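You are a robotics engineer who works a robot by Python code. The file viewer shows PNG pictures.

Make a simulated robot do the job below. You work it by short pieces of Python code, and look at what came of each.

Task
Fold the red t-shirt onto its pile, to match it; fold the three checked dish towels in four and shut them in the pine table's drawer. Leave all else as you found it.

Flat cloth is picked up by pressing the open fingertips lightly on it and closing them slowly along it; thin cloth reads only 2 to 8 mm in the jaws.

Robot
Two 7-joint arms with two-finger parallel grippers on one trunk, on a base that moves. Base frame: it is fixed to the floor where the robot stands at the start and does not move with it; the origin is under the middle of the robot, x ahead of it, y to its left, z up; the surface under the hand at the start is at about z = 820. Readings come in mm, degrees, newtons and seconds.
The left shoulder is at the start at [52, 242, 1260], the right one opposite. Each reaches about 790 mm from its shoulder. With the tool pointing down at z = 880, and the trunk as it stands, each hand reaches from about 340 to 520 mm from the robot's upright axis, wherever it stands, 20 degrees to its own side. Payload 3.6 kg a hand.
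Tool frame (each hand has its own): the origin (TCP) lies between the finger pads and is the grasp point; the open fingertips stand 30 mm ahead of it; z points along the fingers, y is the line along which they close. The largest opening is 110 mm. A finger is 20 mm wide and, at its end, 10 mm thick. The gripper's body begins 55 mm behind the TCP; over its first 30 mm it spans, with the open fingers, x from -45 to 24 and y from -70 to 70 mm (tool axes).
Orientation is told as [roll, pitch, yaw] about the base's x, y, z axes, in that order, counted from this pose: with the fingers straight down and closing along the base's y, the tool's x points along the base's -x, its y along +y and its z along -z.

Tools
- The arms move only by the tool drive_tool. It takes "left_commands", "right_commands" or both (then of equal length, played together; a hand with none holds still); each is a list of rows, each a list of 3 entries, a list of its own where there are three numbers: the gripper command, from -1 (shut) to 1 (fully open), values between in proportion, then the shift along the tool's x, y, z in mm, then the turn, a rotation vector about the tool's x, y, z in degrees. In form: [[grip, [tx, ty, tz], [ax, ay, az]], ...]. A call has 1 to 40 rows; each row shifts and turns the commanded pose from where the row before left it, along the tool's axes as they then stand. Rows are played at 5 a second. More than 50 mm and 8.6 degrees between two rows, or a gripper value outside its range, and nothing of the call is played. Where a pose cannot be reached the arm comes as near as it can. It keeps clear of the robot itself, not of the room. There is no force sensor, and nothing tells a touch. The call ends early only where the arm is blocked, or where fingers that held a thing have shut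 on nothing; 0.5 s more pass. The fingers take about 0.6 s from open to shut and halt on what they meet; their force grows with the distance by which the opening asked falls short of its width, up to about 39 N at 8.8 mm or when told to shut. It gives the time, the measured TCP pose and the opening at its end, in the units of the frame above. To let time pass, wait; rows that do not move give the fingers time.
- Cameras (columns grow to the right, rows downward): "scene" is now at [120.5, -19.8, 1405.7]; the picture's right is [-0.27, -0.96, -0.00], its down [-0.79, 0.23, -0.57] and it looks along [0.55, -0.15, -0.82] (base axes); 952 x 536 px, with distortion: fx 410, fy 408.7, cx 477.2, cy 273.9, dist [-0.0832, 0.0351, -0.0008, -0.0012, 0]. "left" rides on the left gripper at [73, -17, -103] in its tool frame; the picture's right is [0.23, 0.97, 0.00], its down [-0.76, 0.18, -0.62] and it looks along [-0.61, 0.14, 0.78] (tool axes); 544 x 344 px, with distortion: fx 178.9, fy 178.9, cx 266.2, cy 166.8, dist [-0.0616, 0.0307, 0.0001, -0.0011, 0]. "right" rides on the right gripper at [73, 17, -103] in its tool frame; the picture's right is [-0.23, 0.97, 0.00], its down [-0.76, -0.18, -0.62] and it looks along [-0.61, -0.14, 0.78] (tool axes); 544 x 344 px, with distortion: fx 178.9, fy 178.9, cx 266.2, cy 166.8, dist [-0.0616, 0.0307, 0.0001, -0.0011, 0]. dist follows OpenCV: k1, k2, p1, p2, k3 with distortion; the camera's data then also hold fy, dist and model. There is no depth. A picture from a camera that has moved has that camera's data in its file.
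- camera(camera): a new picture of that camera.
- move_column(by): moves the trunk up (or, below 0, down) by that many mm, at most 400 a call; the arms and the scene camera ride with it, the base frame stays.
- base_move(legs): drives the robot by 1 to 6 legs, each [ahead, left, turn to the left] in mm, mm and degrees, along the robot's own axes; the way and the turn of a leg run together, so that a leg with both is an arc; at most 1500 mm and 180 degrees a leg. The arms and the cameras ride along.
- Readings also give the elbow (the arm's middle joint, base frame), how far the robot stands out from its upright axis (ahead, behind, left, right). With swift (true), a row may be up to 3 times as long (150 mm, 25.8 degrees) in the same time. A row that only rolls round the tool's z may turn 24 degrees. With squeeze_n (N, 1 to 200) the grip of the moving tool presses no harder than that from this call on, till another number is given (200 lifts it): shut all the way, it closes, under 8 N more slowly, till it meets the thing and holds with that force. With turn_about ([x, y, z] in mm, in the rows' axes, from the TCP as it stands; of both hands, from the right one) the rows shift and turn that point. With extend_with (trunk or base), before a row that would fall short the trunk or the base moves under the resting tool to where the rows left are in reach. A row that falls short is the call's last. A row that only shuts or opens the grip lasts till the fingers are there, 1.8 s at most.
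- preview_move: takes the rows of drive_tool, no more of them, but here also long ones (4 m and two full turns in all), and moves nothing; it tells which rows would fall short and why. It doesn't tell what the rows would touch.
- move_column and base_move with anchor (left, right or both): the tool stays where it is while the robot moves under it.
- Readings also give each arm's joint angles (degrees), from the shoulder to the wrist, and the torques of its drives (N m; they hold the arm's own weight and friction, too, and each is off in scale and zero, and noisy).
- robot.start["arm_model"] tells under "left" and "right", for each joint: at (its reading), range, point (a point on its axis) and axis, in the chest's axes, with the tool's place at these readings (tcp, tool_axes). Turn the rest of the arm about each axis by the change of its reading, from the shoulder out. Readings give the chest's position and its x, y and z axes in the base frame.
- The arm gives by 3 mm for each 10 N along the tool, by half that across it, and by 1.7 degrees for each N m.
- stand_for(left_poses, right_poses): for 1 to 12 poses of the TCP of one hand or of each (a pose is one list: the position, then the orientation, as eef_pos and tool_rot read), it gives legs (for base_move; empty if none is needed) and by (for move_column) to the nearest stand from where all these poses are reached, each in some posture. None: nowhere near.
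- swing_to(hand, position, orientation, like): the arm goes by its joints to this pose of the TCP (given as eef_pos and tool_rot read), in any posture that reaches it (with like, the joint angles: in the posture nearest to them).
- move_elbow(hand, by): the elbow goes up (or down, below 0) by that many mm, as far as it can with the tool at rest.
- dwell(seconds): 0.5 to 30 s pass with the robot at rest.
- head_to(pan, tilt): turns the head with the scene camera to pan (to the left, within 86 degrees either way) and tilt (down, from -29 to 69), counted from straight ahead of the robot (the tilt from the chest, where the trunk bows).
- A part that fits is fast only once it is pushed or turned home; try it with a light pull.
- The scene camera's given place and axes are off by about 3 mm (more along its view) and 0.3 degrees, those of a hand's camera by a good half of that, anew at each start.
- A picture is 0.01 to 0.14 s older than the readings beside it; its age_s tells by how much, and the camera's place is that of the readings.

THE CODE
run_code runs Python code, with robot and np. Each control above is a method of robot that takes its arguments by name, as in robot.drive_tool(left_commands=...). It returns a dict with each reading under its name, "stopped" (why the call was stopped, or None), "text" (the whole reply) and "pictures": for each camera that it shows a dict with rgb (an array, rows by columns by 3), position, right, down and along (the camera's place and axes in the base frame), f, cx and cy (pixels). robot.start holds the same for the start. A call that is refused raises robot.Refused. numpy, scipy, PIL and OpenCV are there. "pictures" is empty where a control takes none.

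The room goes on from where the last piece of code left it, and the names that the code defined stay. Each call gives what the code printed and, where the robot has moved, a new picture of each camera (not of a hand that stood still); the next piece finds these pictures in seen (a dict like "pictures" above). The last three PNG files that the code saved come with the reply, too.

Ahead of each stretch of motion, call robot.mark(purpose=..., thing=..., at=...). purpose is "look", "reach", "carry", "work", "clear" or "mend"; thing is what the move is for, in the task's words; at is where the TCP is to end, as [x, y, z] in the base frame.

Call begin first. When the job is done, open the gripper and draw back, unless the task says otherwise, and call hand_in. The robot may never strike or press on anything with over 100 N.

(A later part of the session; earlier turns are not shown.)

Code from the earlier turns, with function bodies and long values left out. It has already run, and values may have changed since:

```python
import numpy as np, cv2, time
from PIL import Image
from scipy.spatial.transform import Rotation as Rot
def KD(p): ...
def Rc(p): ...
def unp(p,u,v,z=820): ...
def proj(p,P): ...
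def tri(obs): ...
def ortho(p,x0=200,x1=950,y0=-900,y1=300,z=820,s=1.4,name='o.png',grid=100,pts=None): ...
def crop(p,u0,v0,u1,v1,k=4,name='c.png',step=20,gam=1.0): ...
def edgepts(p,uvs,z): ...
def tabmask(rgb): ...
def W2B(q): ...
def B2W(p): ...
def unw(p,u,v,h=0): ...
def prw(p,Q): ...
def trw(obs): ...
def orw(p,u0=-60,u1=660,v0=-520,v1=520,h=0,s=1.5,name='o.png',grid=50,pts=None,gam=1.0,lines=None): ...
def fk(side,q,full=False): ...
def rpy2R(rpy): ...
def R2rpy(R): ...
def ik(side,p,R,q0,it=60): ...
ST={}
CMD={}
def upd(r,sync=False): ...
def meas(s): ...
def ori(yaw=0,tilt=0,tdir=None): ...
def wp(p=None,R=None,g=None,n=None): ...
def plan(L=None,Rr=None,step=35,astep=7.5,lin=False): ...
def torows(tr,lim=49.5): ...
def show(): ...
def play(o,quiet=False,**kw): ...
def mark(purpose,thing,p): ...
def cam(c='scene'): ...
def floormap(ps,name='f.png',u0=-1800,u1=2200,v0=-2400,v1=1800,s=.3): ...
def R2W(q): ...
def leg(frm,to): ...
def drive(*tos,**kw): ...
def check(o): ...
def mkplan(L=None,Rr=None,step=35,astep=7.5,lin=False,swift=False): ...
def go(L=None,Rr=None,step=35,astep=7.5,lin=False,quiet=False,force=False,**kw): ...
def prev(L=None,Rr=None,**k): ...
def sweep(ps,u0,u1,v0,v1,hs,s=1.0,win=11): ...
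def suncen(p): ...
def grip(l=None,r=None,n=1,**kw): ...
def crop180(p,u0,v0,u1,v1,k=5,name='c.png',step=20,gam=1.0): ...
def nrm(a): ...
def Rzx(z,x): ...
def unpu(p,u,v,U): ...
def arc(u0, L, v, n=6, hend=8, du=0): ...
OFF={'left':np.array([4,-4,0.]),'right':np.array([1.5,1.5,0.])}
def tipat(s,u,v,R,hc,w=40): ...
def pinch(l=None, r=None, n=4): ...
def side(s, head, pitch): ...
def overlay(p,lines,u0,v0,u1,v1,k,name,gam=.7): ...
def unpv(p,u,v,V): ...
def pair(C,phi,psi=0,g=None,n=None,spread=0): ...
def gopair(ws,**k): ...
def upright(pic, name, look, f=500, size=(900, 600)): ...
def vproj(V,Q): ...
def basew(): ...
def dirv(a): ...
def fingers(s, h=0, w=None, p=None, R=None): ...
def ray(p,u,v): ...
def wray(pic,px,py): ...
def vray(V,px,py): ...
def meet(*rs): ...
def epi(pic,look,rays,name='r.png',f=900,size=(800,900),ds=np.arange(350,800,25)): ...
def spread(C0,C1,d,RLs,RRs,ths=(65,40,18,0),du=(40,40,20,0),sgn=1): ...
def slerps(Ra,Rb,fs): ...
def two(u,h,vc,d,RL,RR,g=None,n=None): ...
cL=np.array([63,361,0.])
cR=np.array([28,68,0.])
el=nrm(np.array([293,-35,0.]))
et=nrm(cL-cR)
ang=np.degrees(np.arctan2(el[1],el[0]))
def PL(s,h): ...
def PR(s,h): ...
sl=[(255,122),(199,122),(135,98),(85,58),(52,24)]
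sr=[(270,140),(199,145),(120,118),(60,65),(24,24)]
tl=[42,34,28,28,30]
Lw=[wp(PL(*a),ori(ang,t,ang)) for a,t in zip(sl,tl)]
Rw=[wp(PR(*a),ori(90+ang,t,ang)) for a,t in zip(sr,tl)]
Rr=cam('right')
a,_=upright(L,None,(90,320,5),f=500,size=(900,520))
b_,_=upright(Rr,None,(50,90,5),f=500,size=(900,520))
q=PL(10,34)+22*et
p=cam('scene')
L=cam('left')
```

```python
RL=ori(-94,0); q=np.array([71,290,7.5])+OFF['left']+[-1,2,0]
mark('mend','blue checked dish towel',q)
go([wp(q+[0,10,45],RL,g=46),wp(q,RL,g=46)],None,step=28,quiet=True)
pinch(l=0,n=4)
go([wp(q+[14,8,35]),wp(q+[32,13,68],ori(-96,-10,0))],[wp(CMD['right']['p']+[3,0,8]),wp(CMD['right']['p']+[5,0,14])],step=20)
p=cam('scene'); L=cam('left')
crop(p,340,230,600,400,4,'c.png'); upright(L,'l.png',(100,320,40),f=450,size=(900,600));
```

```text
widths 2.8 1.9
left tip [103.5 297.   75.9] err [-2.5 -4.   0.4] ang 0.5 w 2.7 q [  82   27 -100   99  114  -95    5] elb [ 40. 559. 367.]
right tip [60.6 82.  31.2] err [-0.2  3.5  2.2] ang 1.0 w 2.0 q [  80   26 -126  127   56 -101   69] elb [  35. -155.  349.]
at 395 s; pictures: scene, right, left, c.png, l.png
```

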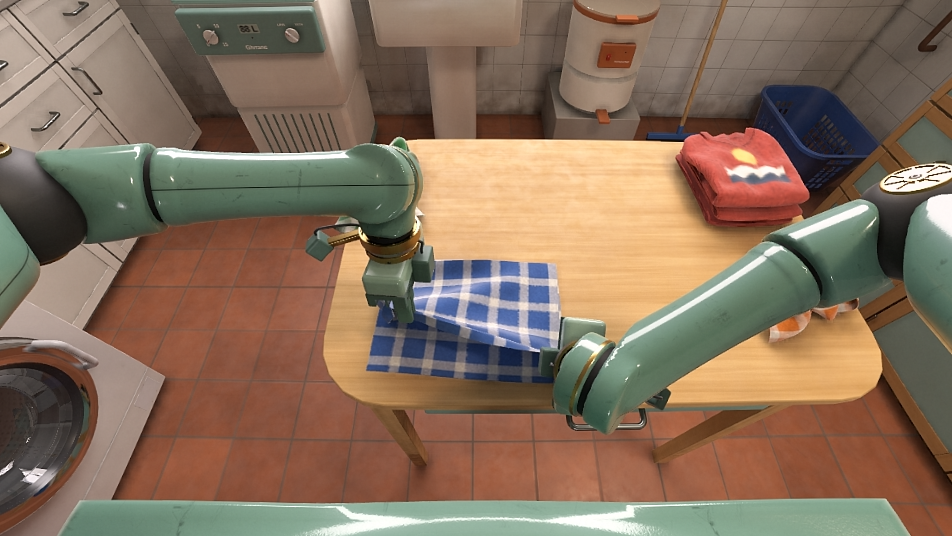

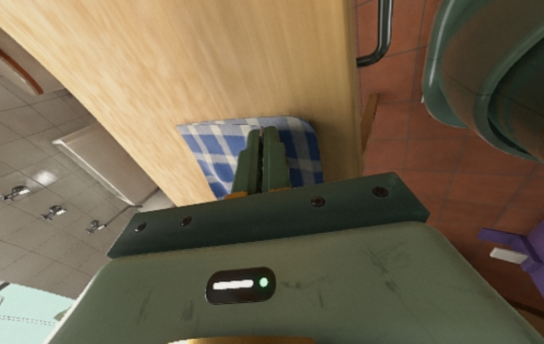

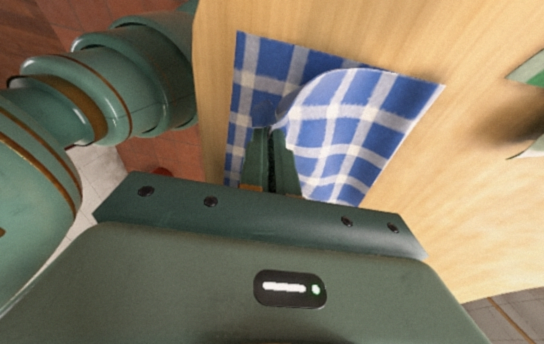

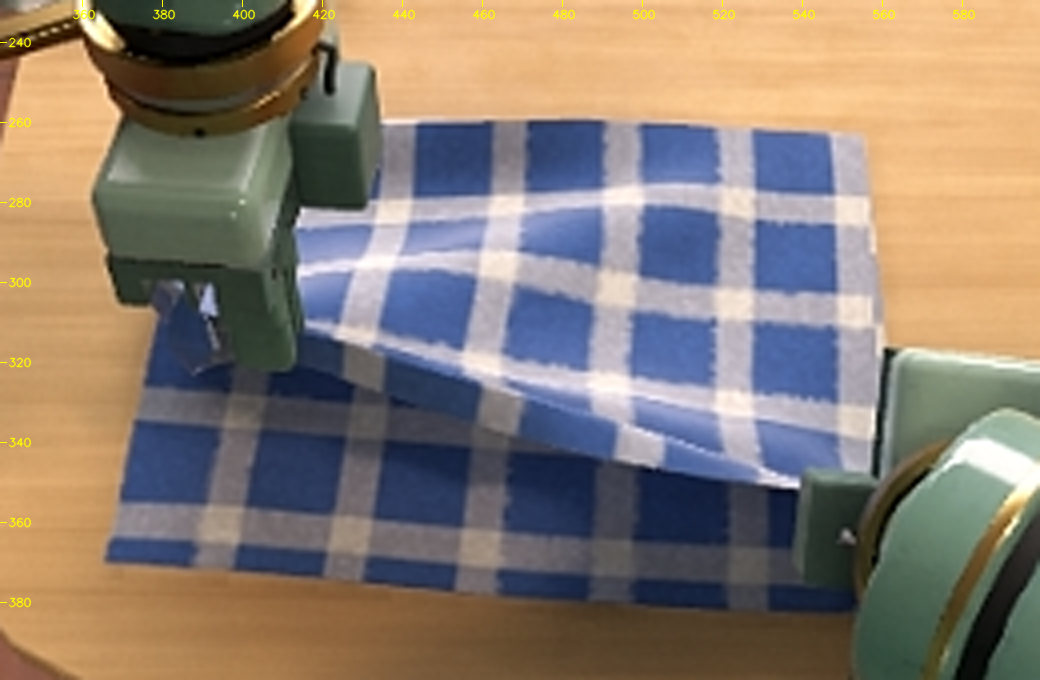

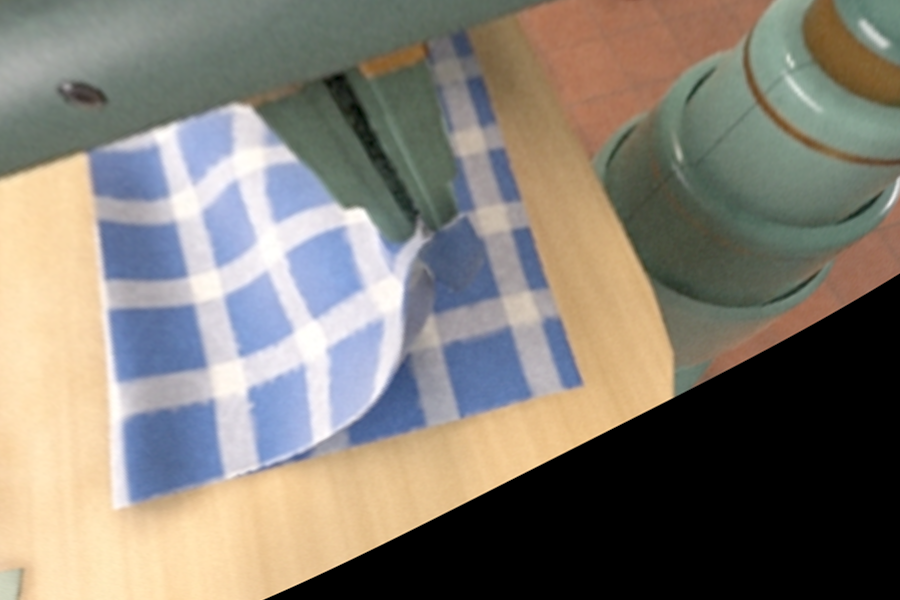

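```python
Rr=cam('right')
a=unw(p,366,370,1); b=unw(p,545,382.5,1); print(a,b,unw(p,555,263,8))
orw(p,-30,320,0,420,h=2,s=2.5,name='o.png',pts=[cL,cR])
orw(Rr,-20,280,20,220,h=2,s=3,name='r.png',grid=20,pts=[cR])
orw(L,0,300,220,420,h=2,s=3,name='l.png',grid=20,pts=[cL])
```

```text
[ 49.  366.2   1. ] [ 29.4 101.    1. ] [240.   65.1   8. ]
at 395 s; pictures: o.png, r.png, l.png
```

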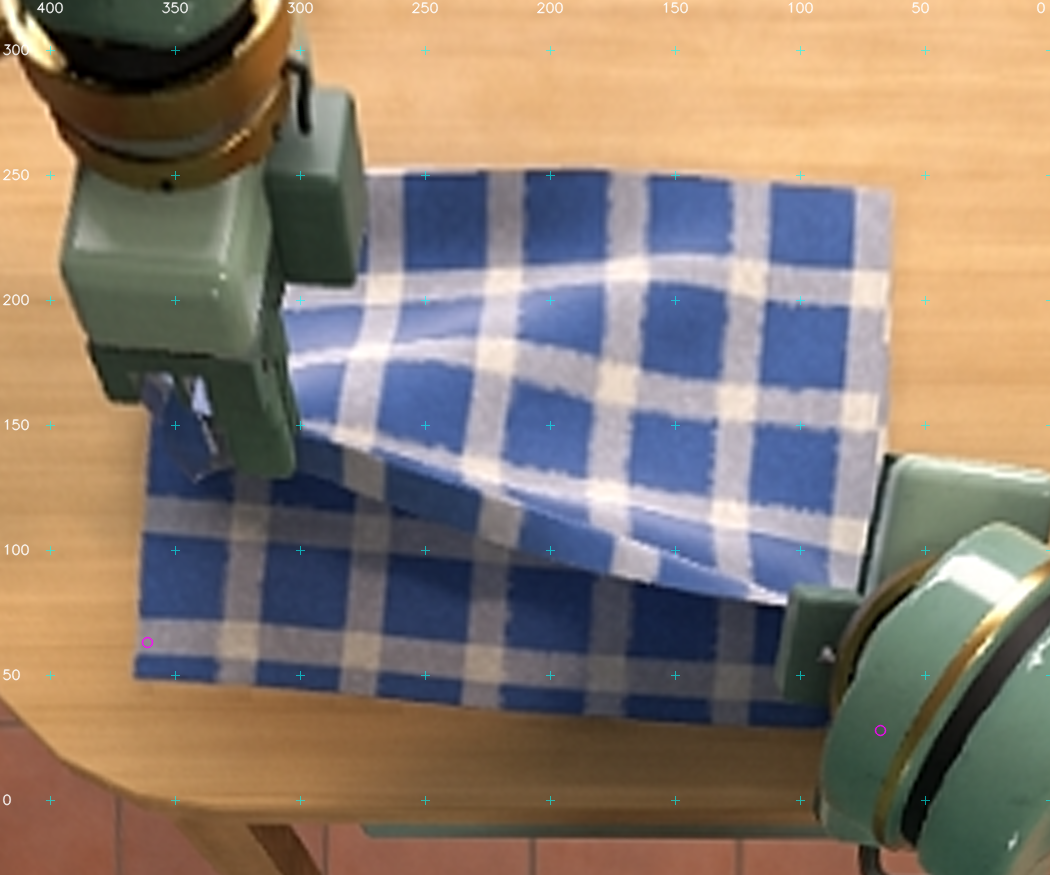

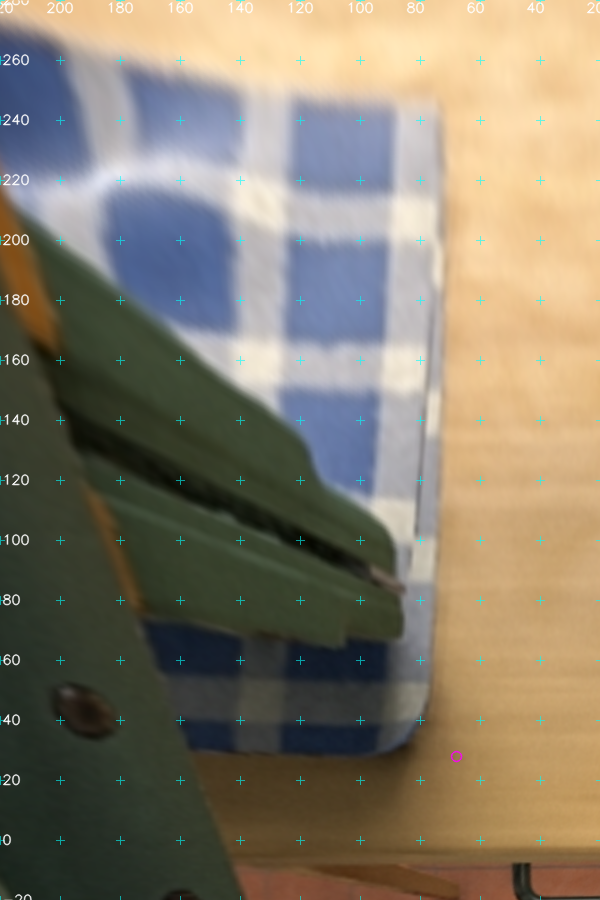

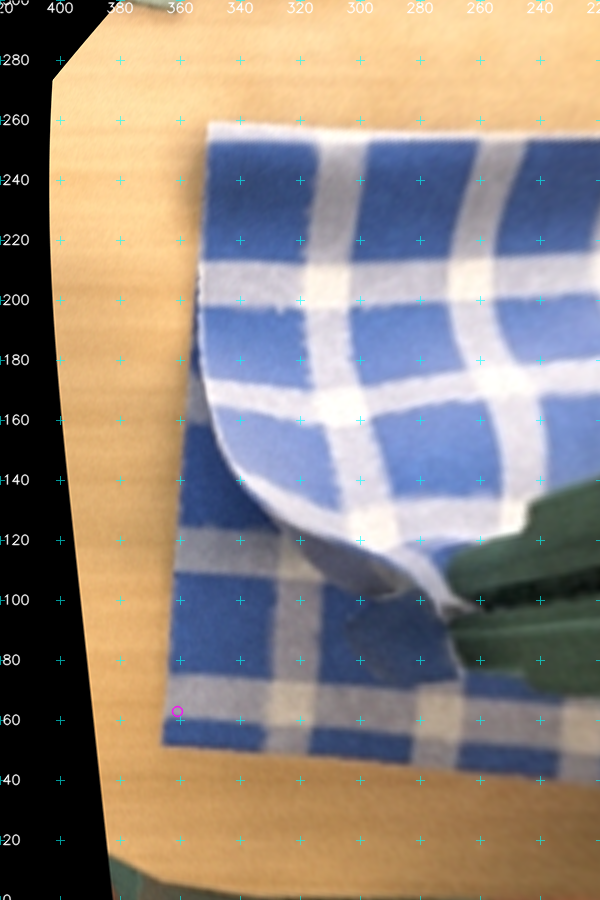

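```python
cL=np.array([49,366,0.]); cR=np.array([27,72,0.]); et=nrm(cL-cR); el=np.array([et[1],-et[0],0]); ang=np.degrees(np.arctan2(el[1],el[0]))
def PL(s,h,t=63): return cL+s*el-t*et+[0,0,h]+OFF['left']
def PR(s,h,t=12): return cR+s*el+t*et+[0,0,h]+OFF['right']
sl=[(125,135),(212,150),(243,137),(200,140),(130,112),(75,65),(40,26),(43,15)]; sr=[(108,130),(208,168),(243,157),(200,158),(120,128),(60,72),(26,28),(26,17)]
tl=[0,12,15,10,0,-10,-16,-18]; tr=[28,28,28,28,28,28,30,30]
Lw=[wp(PL(*a),ori(-90+ang,t,ang)) for a,t in zip(sl,tl)]; Rw=[wp(PR(*a),ori(90+ang,t,ang)) for a,t in zip(sr,tr)]
print([round(np.linalg.norm(a['p']-OFF['left']-b['p']+OFF['right'])) for a,b in zip(Lw,Rw)])
mark('mend','blue checked dish towel',(Lw[-1]['p']+Rw[-1]['p'])/2)
go(Lw,Rw,step=24)
p=cam('scene'); Rr=cam('right'); L=cam('left')
orw(p,-30,320,0,420,h=5,s=2.5,name='o.png',pts=[cL,cR])
a,_=upright(L,None,(90,320,5),f=500,size=(900,520)); b_,_=upright(Rr,None,(50,90,5),f=500,size=(900,520)); Image.fromarray(np.vstack([a,b_])).save('h.png')
```

```text
[221, 221, 221, 221, 221, 220, 220, 220]
left tip [ 89.5 296.   15.6] err [-1.7  0.   0.6] ang 0.1 w 2.7 q [  74   22 -100   86  116  -95    0] elb [ 37. 534. 327.]
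right tip [54.2 83.3 18. ] err [-1.1 -0.2  1. ] ang 0.3 w 1.9 q [  78   25 -127  126   53 -100   67] elb [  32. -151.  339.]
at 401 s; pictures: scene, right, left, o.png, h.png
```

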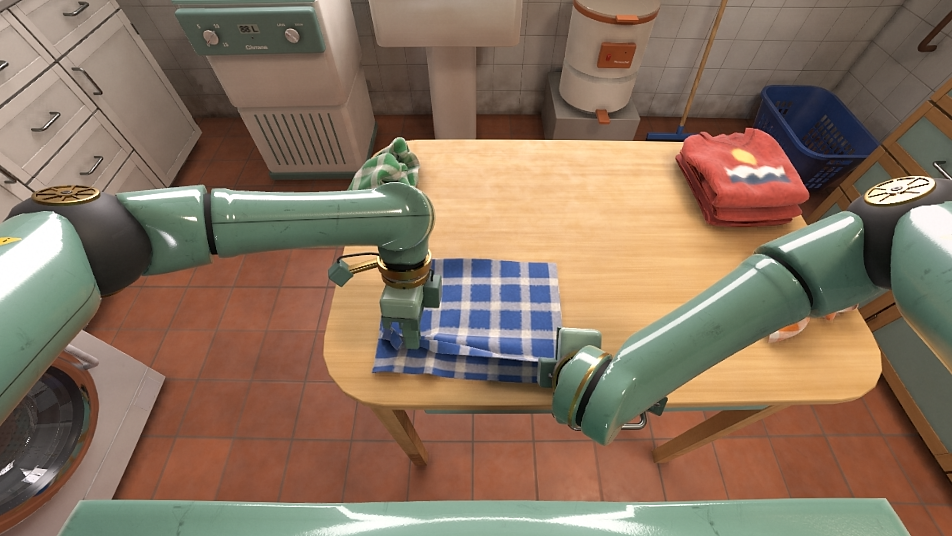

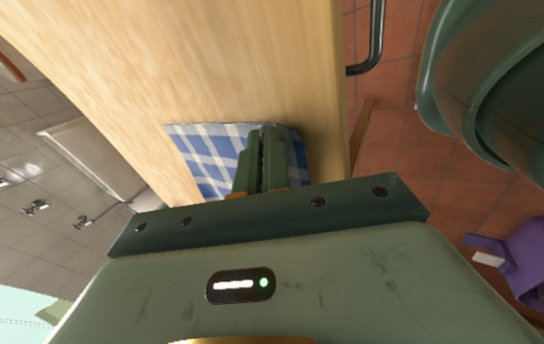

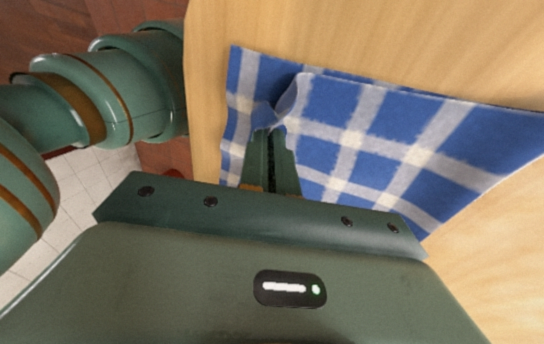

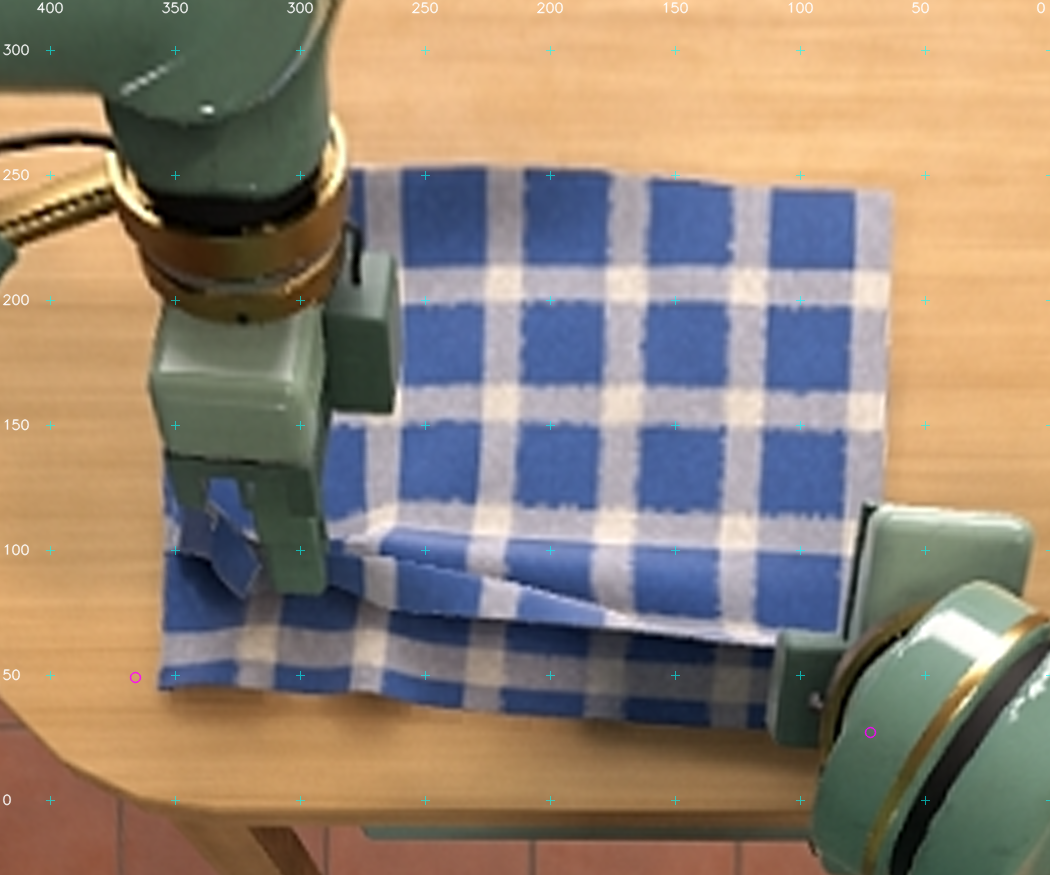

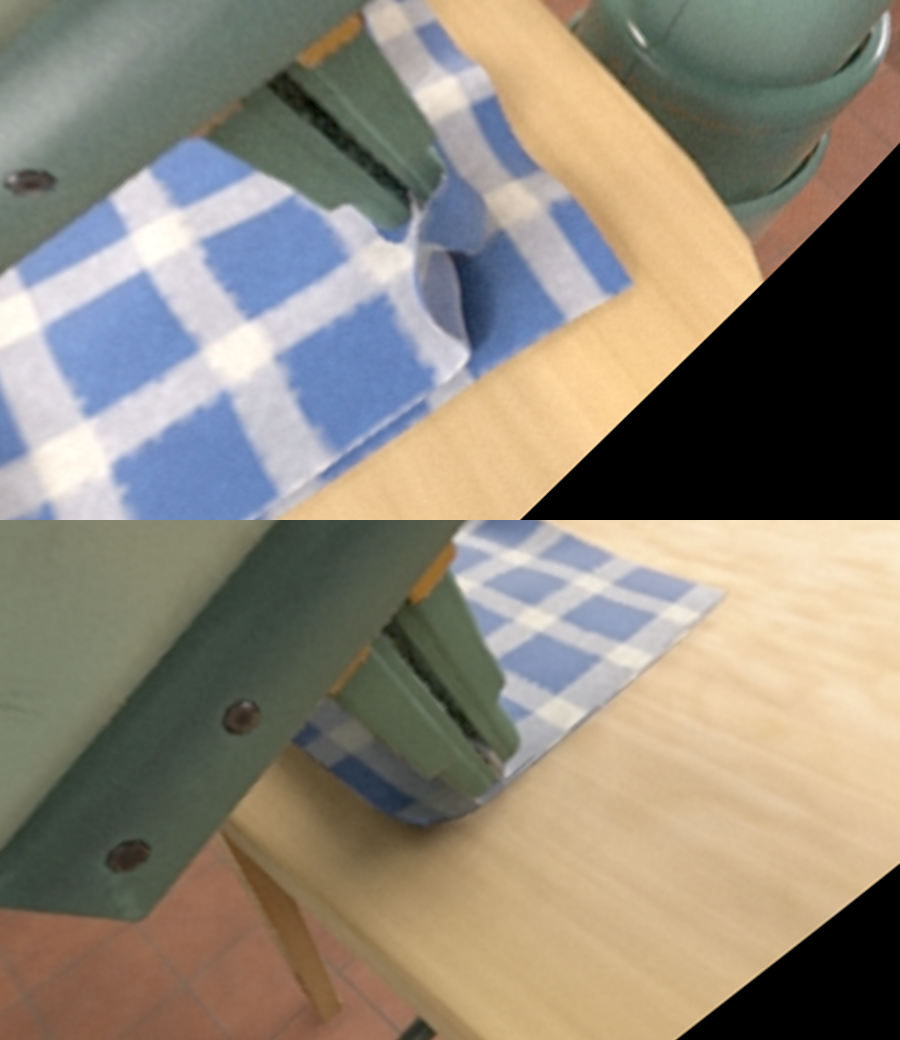

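```python
mark('clear','blue checked dish towel',PL(20,110))
RLn=ori(-90+ang,-22,ang)
go([wp(PL(34,30,62),RLn),wp(PL(32,31,62),g=56,n=1),wp(PL(32,31,62),n=1),wp(PL(30,70,55),ori(-90,-8,0)),wp(PL(20,125,10),ori(-70,5,0),g=45)],
   [wp(PR(24,19)),wp(PR(21,19),g=22,n=1),wp(PR(17,20),n=1),wp(PR(-8,48,8),g=30),wp(PR(5,110,-50),ori(70,15,0),g=40)],step=28)
p=cam('scene'); Rr=cam('right'); L=cam('left')
orw(p,-30,320,0,420,h=5,s=2.5,name='o.png',pts=[cL,cR])
```

```text
left tip [ 70.7 350.5 125. ] err [-1.5 -0.1  0. ] ang 0.1 w 45.2 q [  89   42 -104  127   99  -94   46] elb [  8. 630. 408.]
right tip [ 28.7  23.6 110.6] err [-1.1  0.3  0.6] ang 0.2 w 39.9 q [  91   47 -116  142   77  -93   60] elb [ -13. -253.  410.]
at 403 s; pictures: scene, right, left, o.png
```

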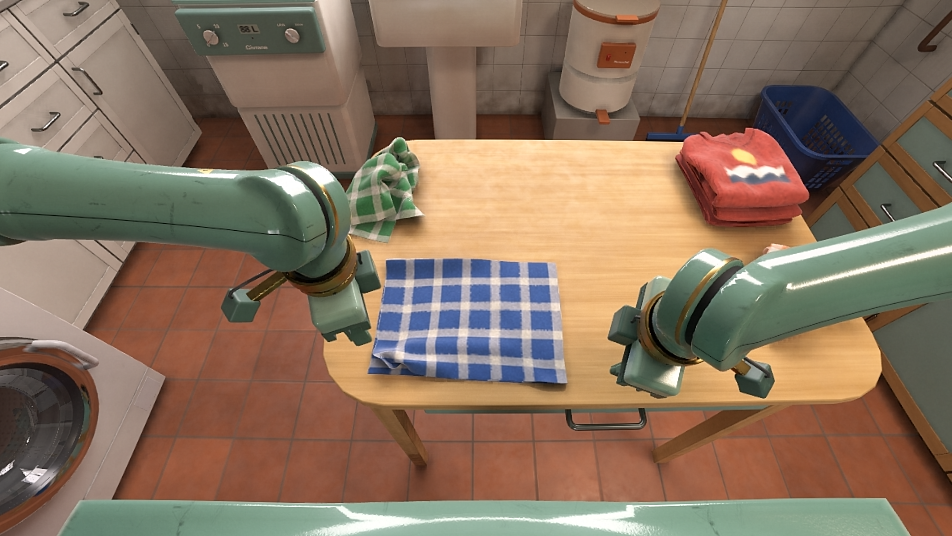

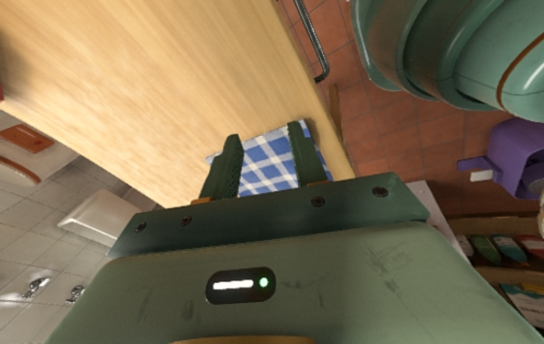

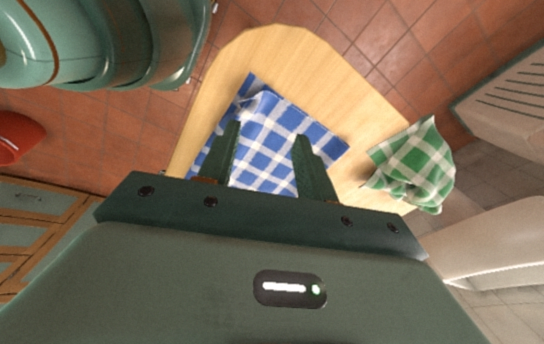

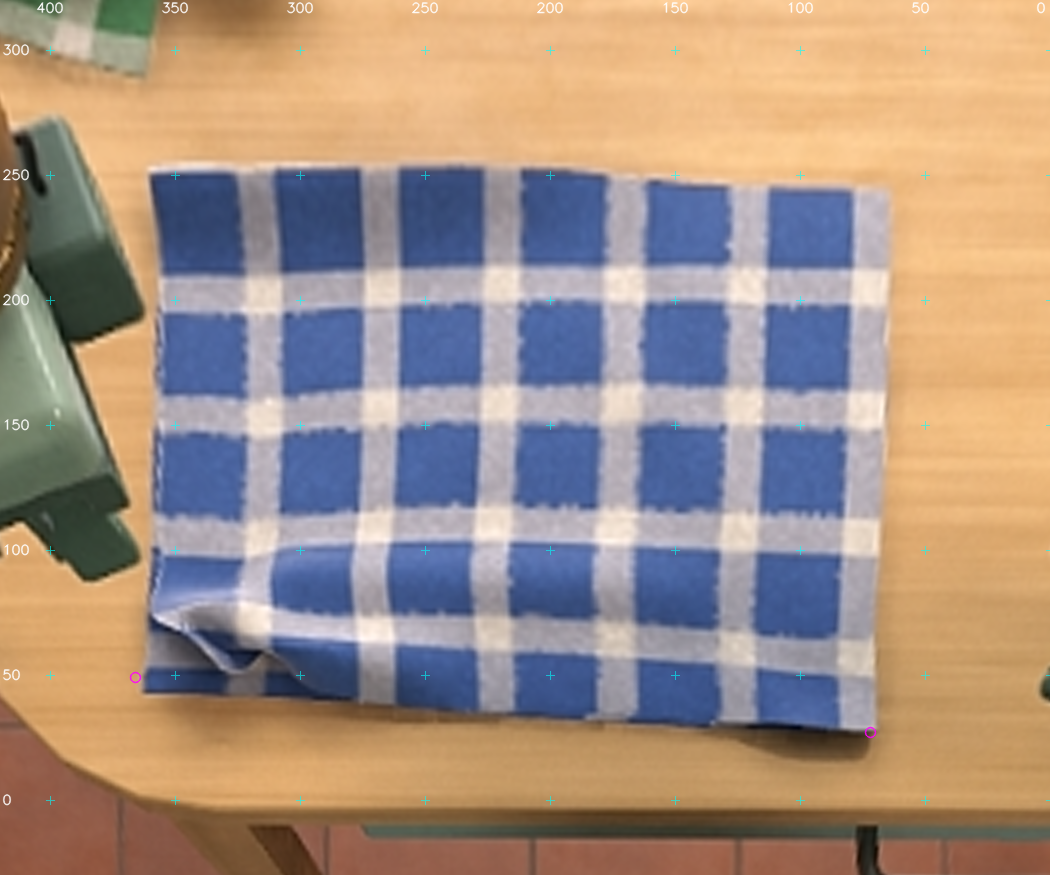

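```python
crop(p,360,335,440,390,12,'c.png',gam=.8); upright(L,'l.png',(60,330,8),f=1500,size=(900,600)); upright(Rr,'r.png',(40,80,5),f=1200,size=(900,600));
```

```text
at 403 s; pictures: c.png, l.png, r.png
```

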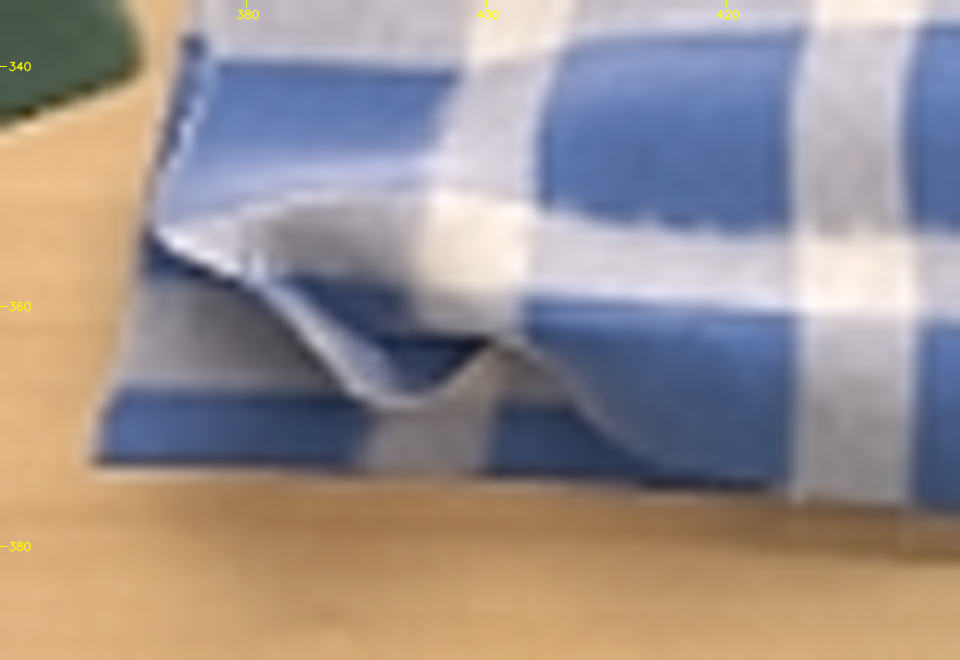

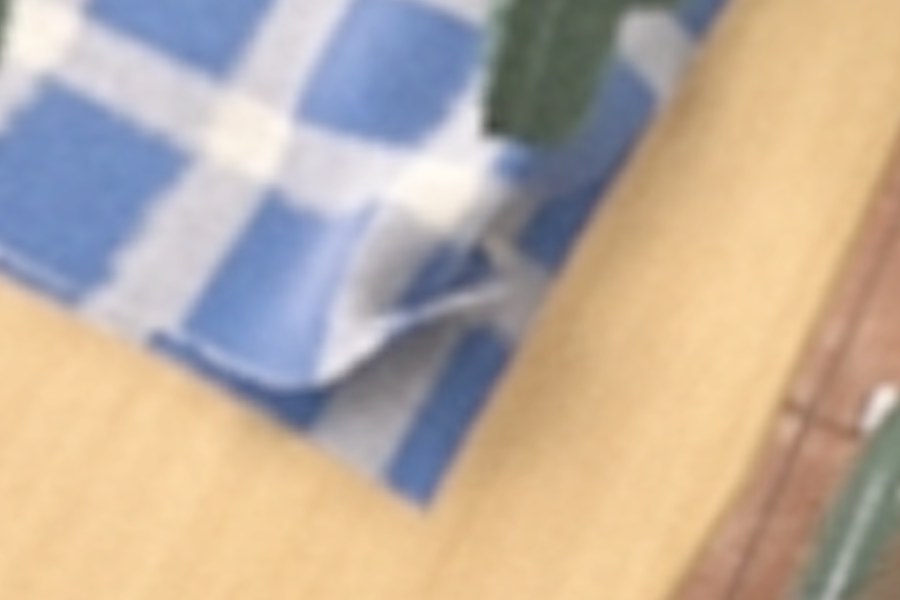

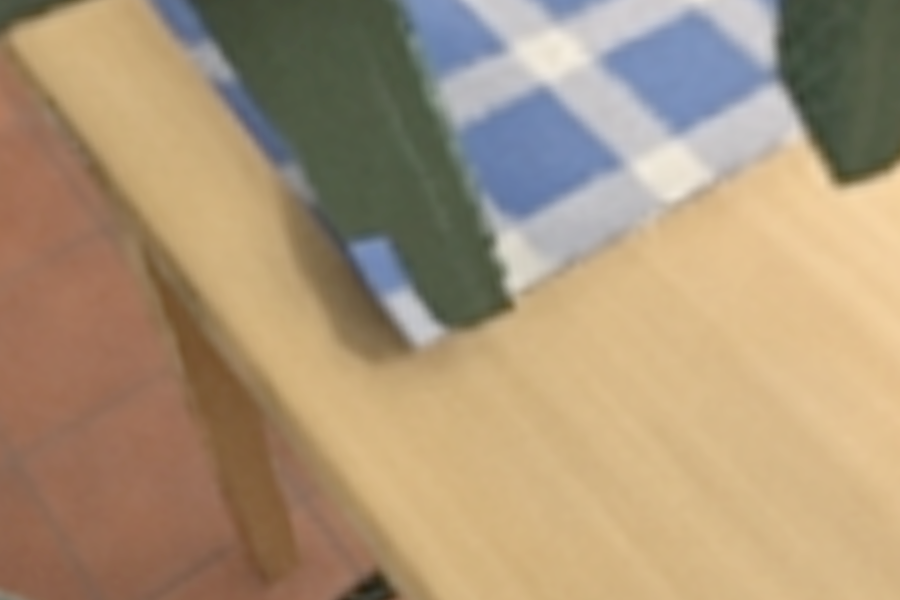

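```python
def lean(R,a,about):  # extra turn about a W direction
    return Rot.from_rotvec(nrm(np.array(about,float))*np.radians(a)).as_matrix()@R
def fold2(A0,A1,B0,B1,far='left',inset=(15,17),bite=20,tf=22,tn=12,sh=np.zeros(3),hend=16,apex=105):
    # A0,A1: near and far corner of the end that is carried; B0,B1: those of the end it goes to
    A0,A1,B0,B1=[np.array([q[0],q[1],0.]) for q in (A0,A1,B0,B1)]
    ea=nrm(A1-A0); eb=nrm(B1-B0); sg=np.sign((B0-A0)[1])
    na=sg*np.array([-ea[1],ea[0],0]); nb=sg*np.array([-eb[1],eb[0],0])
    aa=np.degrees(np.arctan2(ea[1],ea[0])); ab=np.degrees(np.arctan2(eb[1],eb[0]))
    near='right' if far=='left' else 'left'; out={}
    for s,a,b,yaw,t in((near,A0+inset[0]*ea,B0+inset[0]*eb,0,tn),(far,A1-inset[1]*ea,B1-inset[1]*eb,-180 if far=='left' else 180,tf)):
        R0_=lean(ori(yaw+aa,t,aa),3.5*sg,ea); c=a+13*na
        low=10*abs(R0_[2,0])+29*abs(R0_[2,1])
        p0=c+[0,0,1.3+low]+OFF[s]+sh; p1=p0+8*na
        e=b-bite*nb+OFF[s]+sh; e[2]=0; s0=p1*[1,1,0]
        arc=[]
        for f,h,ln in((.08,.45,0),(.26,.86,0),(.5,1,0),(.74,.88,0),(.92,.52,0)):
            am=aa+(ab-aa)*f; arc.append(wp(s0+(e-s0)*f+[0,0,apex*h],ori(yaw+am,t,am)))
        arc.append(wp(e+[0,0,hend],ori(yaw+ab,t,ab)))
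        out[s]=dict(pre=wp(p0+[0,0,40],R0_,g=38),down=wp(p0),close=wp(p1,g=0,n=5),arc=arc,n=nb)
    return out
def f2seq(F,s): return [F[s]['pre'],F[s]['down'],F[s]['close']]+F[s]['arc']
A0,A1,B0,B1=(28,70),(244,64),(43,362),(253,360)
for sh in ((0,0,0),(-40,0,0),(-40,15,0),(-55,0,0)):
    F=fold2(A0,A1,B0,B1,sh=np.array(sh,float))
    vl=[wp((190,250,120),ori(-125,15,0))]; vr=[wp((25,50,85),ori(35,12,0))]
    print(sh); prev(vl+f2seq(F,'left'),vr+f2seq(F,'right'),step=45,astep=8.5)
```

```text
(0, 0, 0)
31 rows: every row is in reach
(-40, 0, 0)
31 rows: every row is in reach
(-40, 15, 0)
31 rows: every row is in reach
(-55, 0, 0)
31 rows: right hand would fall short: row 25, 26 (row 25: the arm would meet the robot's body; short by 27.0 mm and 0.0 degrees; the last pose is in reach with the trunk moved by -50.0 mm; with extend_with the robot looks for a place from which the rows are in reach)
at 403 s; pictures: scene
```

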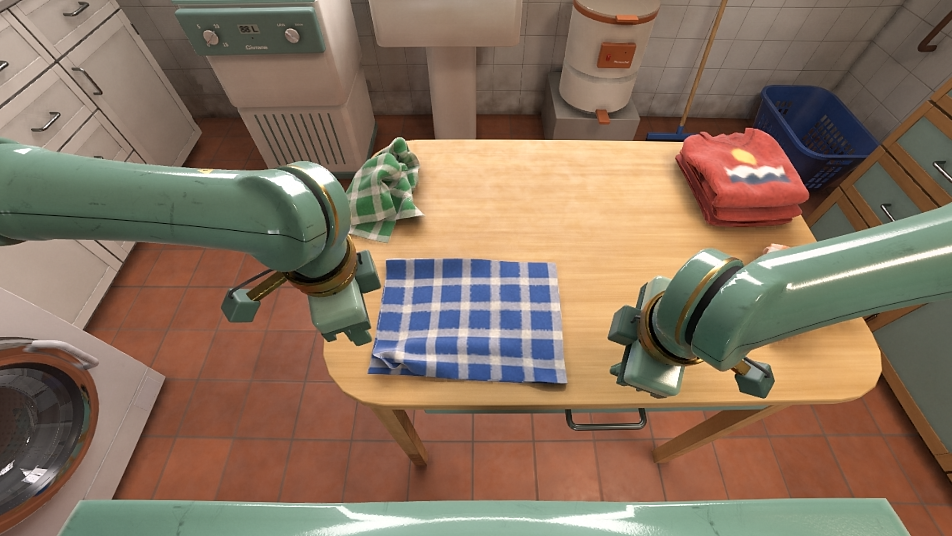

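```python
F=fold2(A0,A1,B0,B1,inset=(19,14))
mark('reach','blue checked dish towel',F['left']['down']['p'])
go(vl+[F['left']['pre']],vr+[F['right']['pre']],step=45,astep=8.5)
def chk(F,u0=0,u1=280,v0=20,v1=160,h=3):
    ims=[]
    for s in('left','right'):
        pic=cam(s); c=F[s]['down']['p']+meas(s)[0]-CMD[s]['p']
        orw(pic,c[0]-70,c[0]+70,c[1]-60,c[1]+60,h=h,s=4,name='t.png',grid=20,lines=fingers(s,p=c,R=meas(s)[1])); ims.append(np.array(Image.open('t.png')))
    Image.fromarray(np.hstack([i[:558,:478] for i in ims])).save('h.png')
chk(F)
```

```text
left tip [233.5  73.7  47.2] err [-0.9  0.3  0.4] ang 0.3 w 39.2 q [  74  -20 -100   44   79  -83  -83] elb [ 22. 308. 334.]
right tip [48.1 83.7 45.8] err [-0.7 -0.2  0.7] ang 0.2 w 39.9 q [  77   37 -109  127   72  -89  128] elb [   7. -206.  345.]
at 407 s; pictures: scene, right, left, t.png, h.png
```

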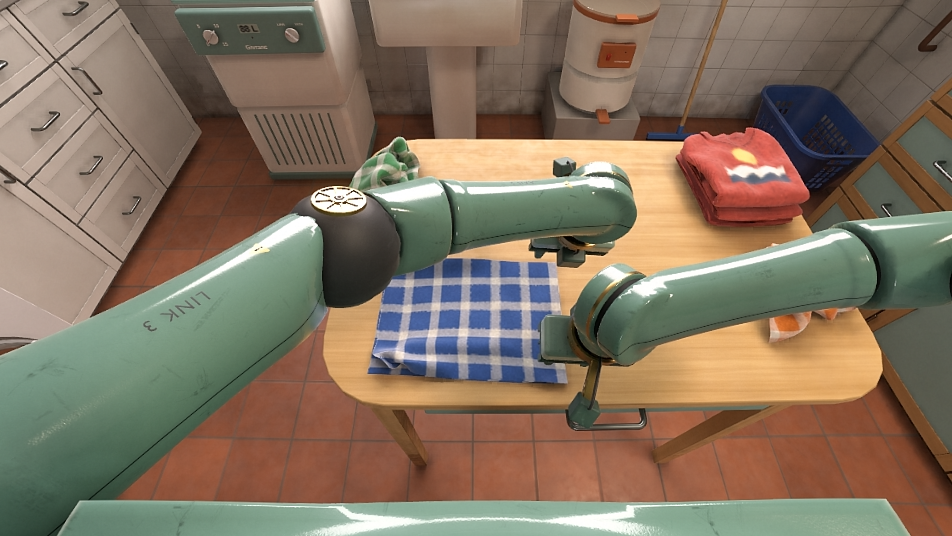

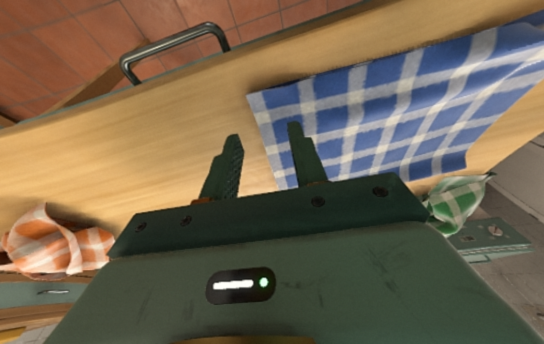

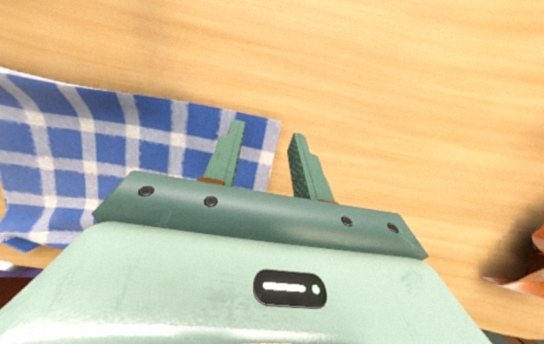

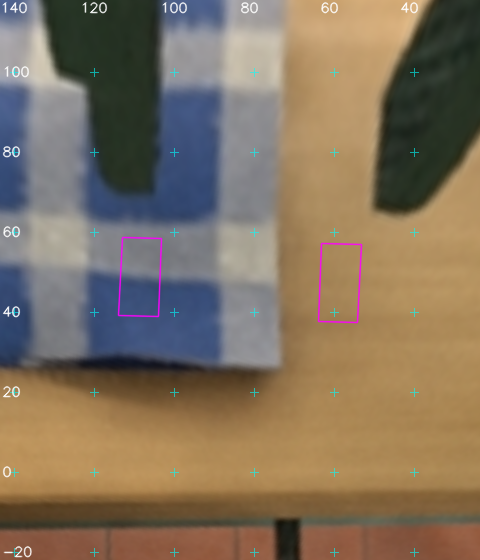

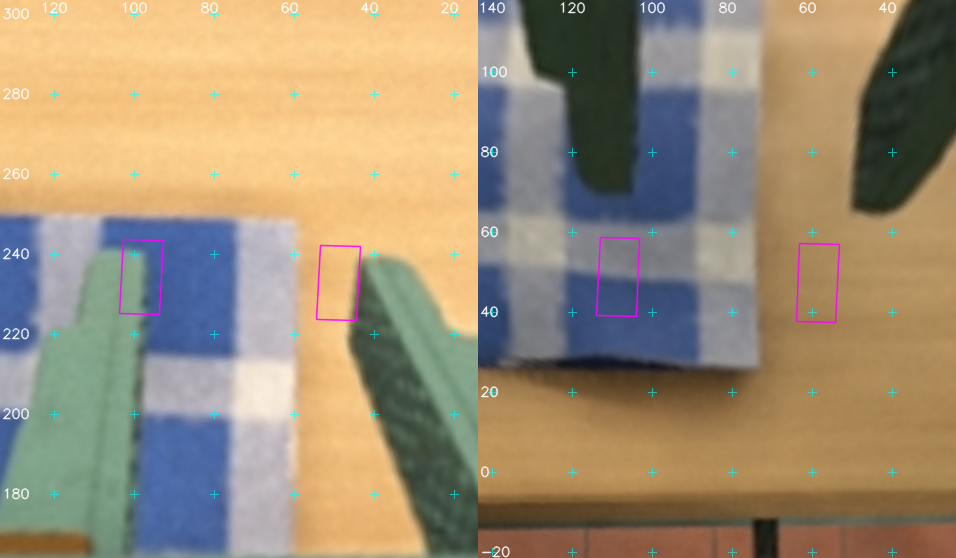

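```python
for k in('down','close'): F['right'][k]['p']+=[-2,3,0]
go([F['left']['down']],[F['right']['down']],step=20)
go([F['left']['close']],[F['right']['close']],quiet=True); print(ST['left_width'],ST['right_width'])
mark('work','blue checked dish towel',F['left']['arc'][1]['p'])
go(F['left']['arc'][:2],F['right']['arc'][:2],step=22)
p=cam('scene'); Rr=cam('right'); L=cam('left')
a,_=upright(L,None,(180,150,40),f=350,size=(900,520)); b_,_=upright(Rr,None,(60,150,50),f=400,size=(900,520)); Image.fromarray(np.vstack([a,b_])).save('h.png')
```

```text
left tip [233.7  73.6   7.4] err [-0.7  0.2  0.6] ang 0.3 w 39.2 q [ 65 -24 -90  34  64 -80 -91] elb [ -4. 291. 301.]
right tip [46.  86.2  6.1] err [-0.9 -0.8  1. ] ang 0.3 w 39.9 q [  71   35 -111  122   65  -85  126] elb [   0. -199.  320.]
3.1 3.6
left tip [235.6 147.6  91.9] err [-1.1 -0.   1.6] ang 0.1 w 1.9 q [  70    1  -83   75   74 -100  -76] elb [ 43. 417. 311.]
right tip [ 52.1 157.5  91.3] err [-0.7  0.2  1. ] ang 0.4 w 1.9 q [  83   20 -106  121   89 -100  139] elb [  53. -119.  370.]
at 411 s; pictures: scene, right, left, h.png
```

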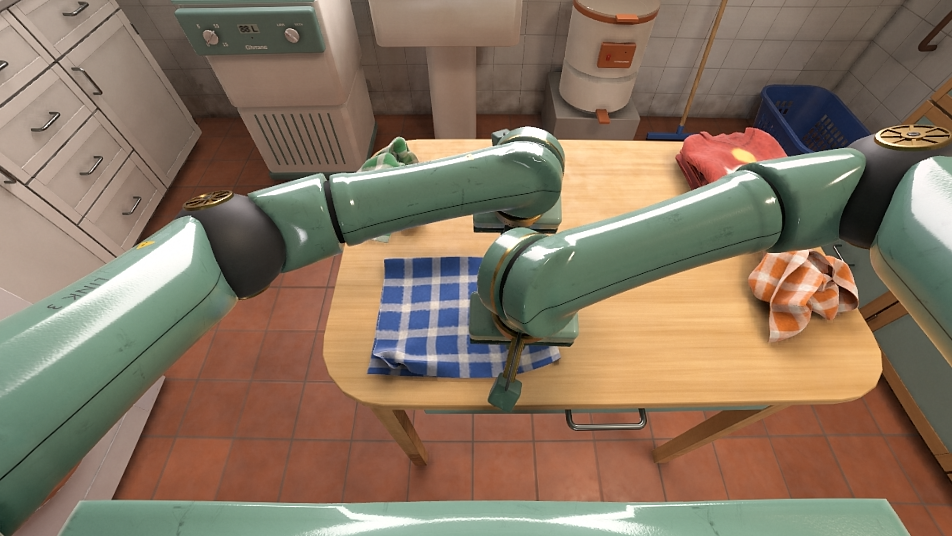

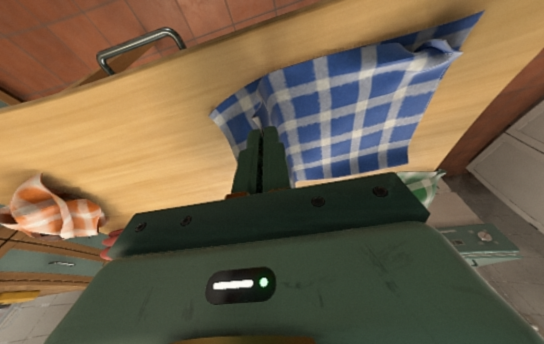

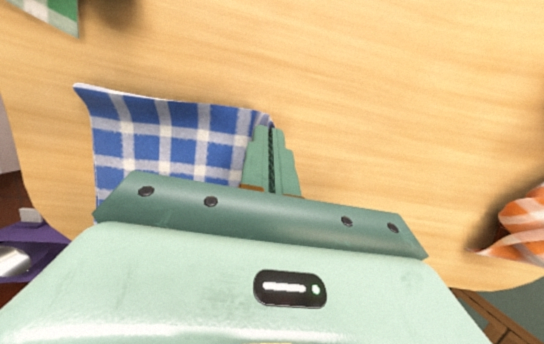

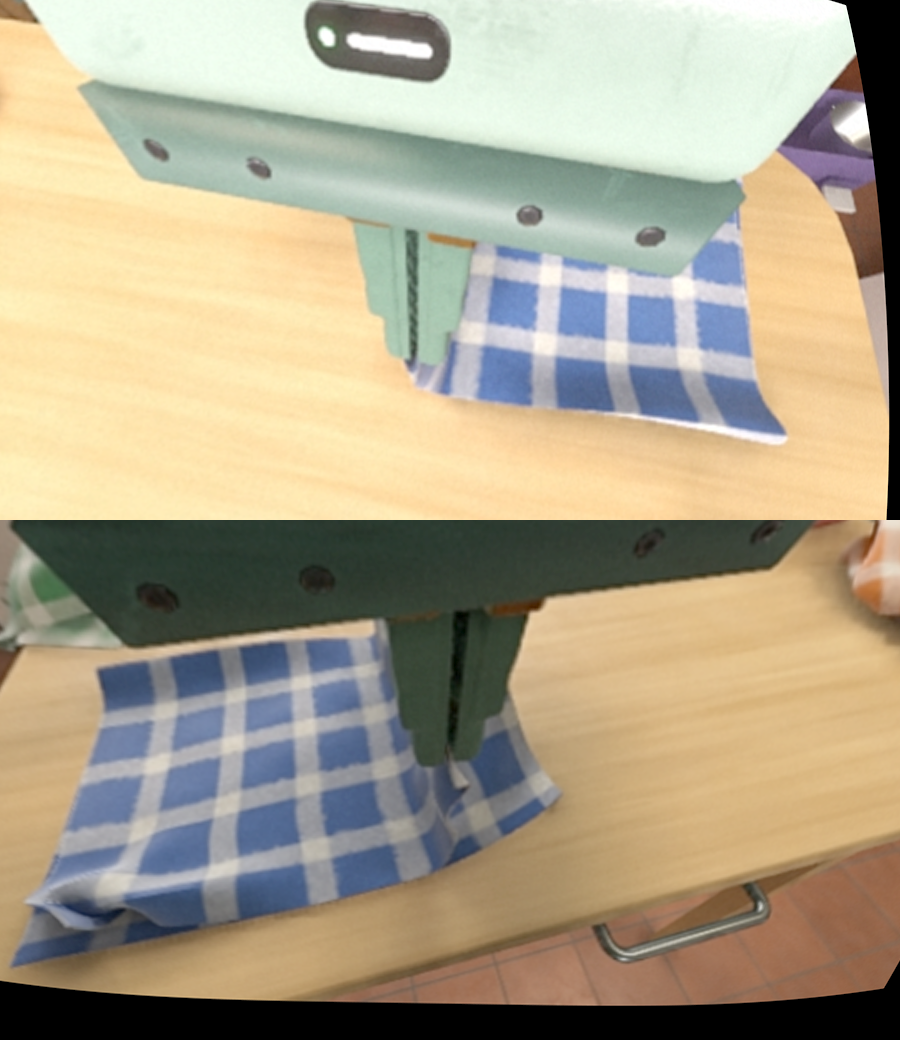

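```python
for s in('left','right'):
    F[s]['arc'][-1]['p']+=7*F[s]['n']; F[s]['arc'][-2]['p']+=7*F[s]['n']
F['right']['arc'][-1]['p'][2]=24
mark('work','blue checked dish towel',F['left']['arc'][-1]['p'])
go(F['left']['arc'][2:],F['right']['arc'][2:],step=22)
p=cam('scene'); Rr=cam('right'); L=cam('left')
a,_=upright(L,None,(220,300,10),f=420,size=(900,520)); b_,_=upright(Rr,None,(80,290,10),f=400,size=(900,520)); Image.fromarray(np.vstack([a,b_])).save('h.png')
```

```text
left tip [241.  343.3  17.4] err [-1.8  0.2  1.4] ang 0.4 w 1.9 q [ 62  31 -84  90  64 -82 -91] elb [ -2. 577. 287.]
right tip [ 62.3 350.4  25.2] err [-1.1  0.1  1.2] ang 0.2 w 1.9 q [  72  -16 -106   76   86  -93  128] elb [ 23.  72. 318.]
at 414 s; pictures: scene, right, left, h.png
```

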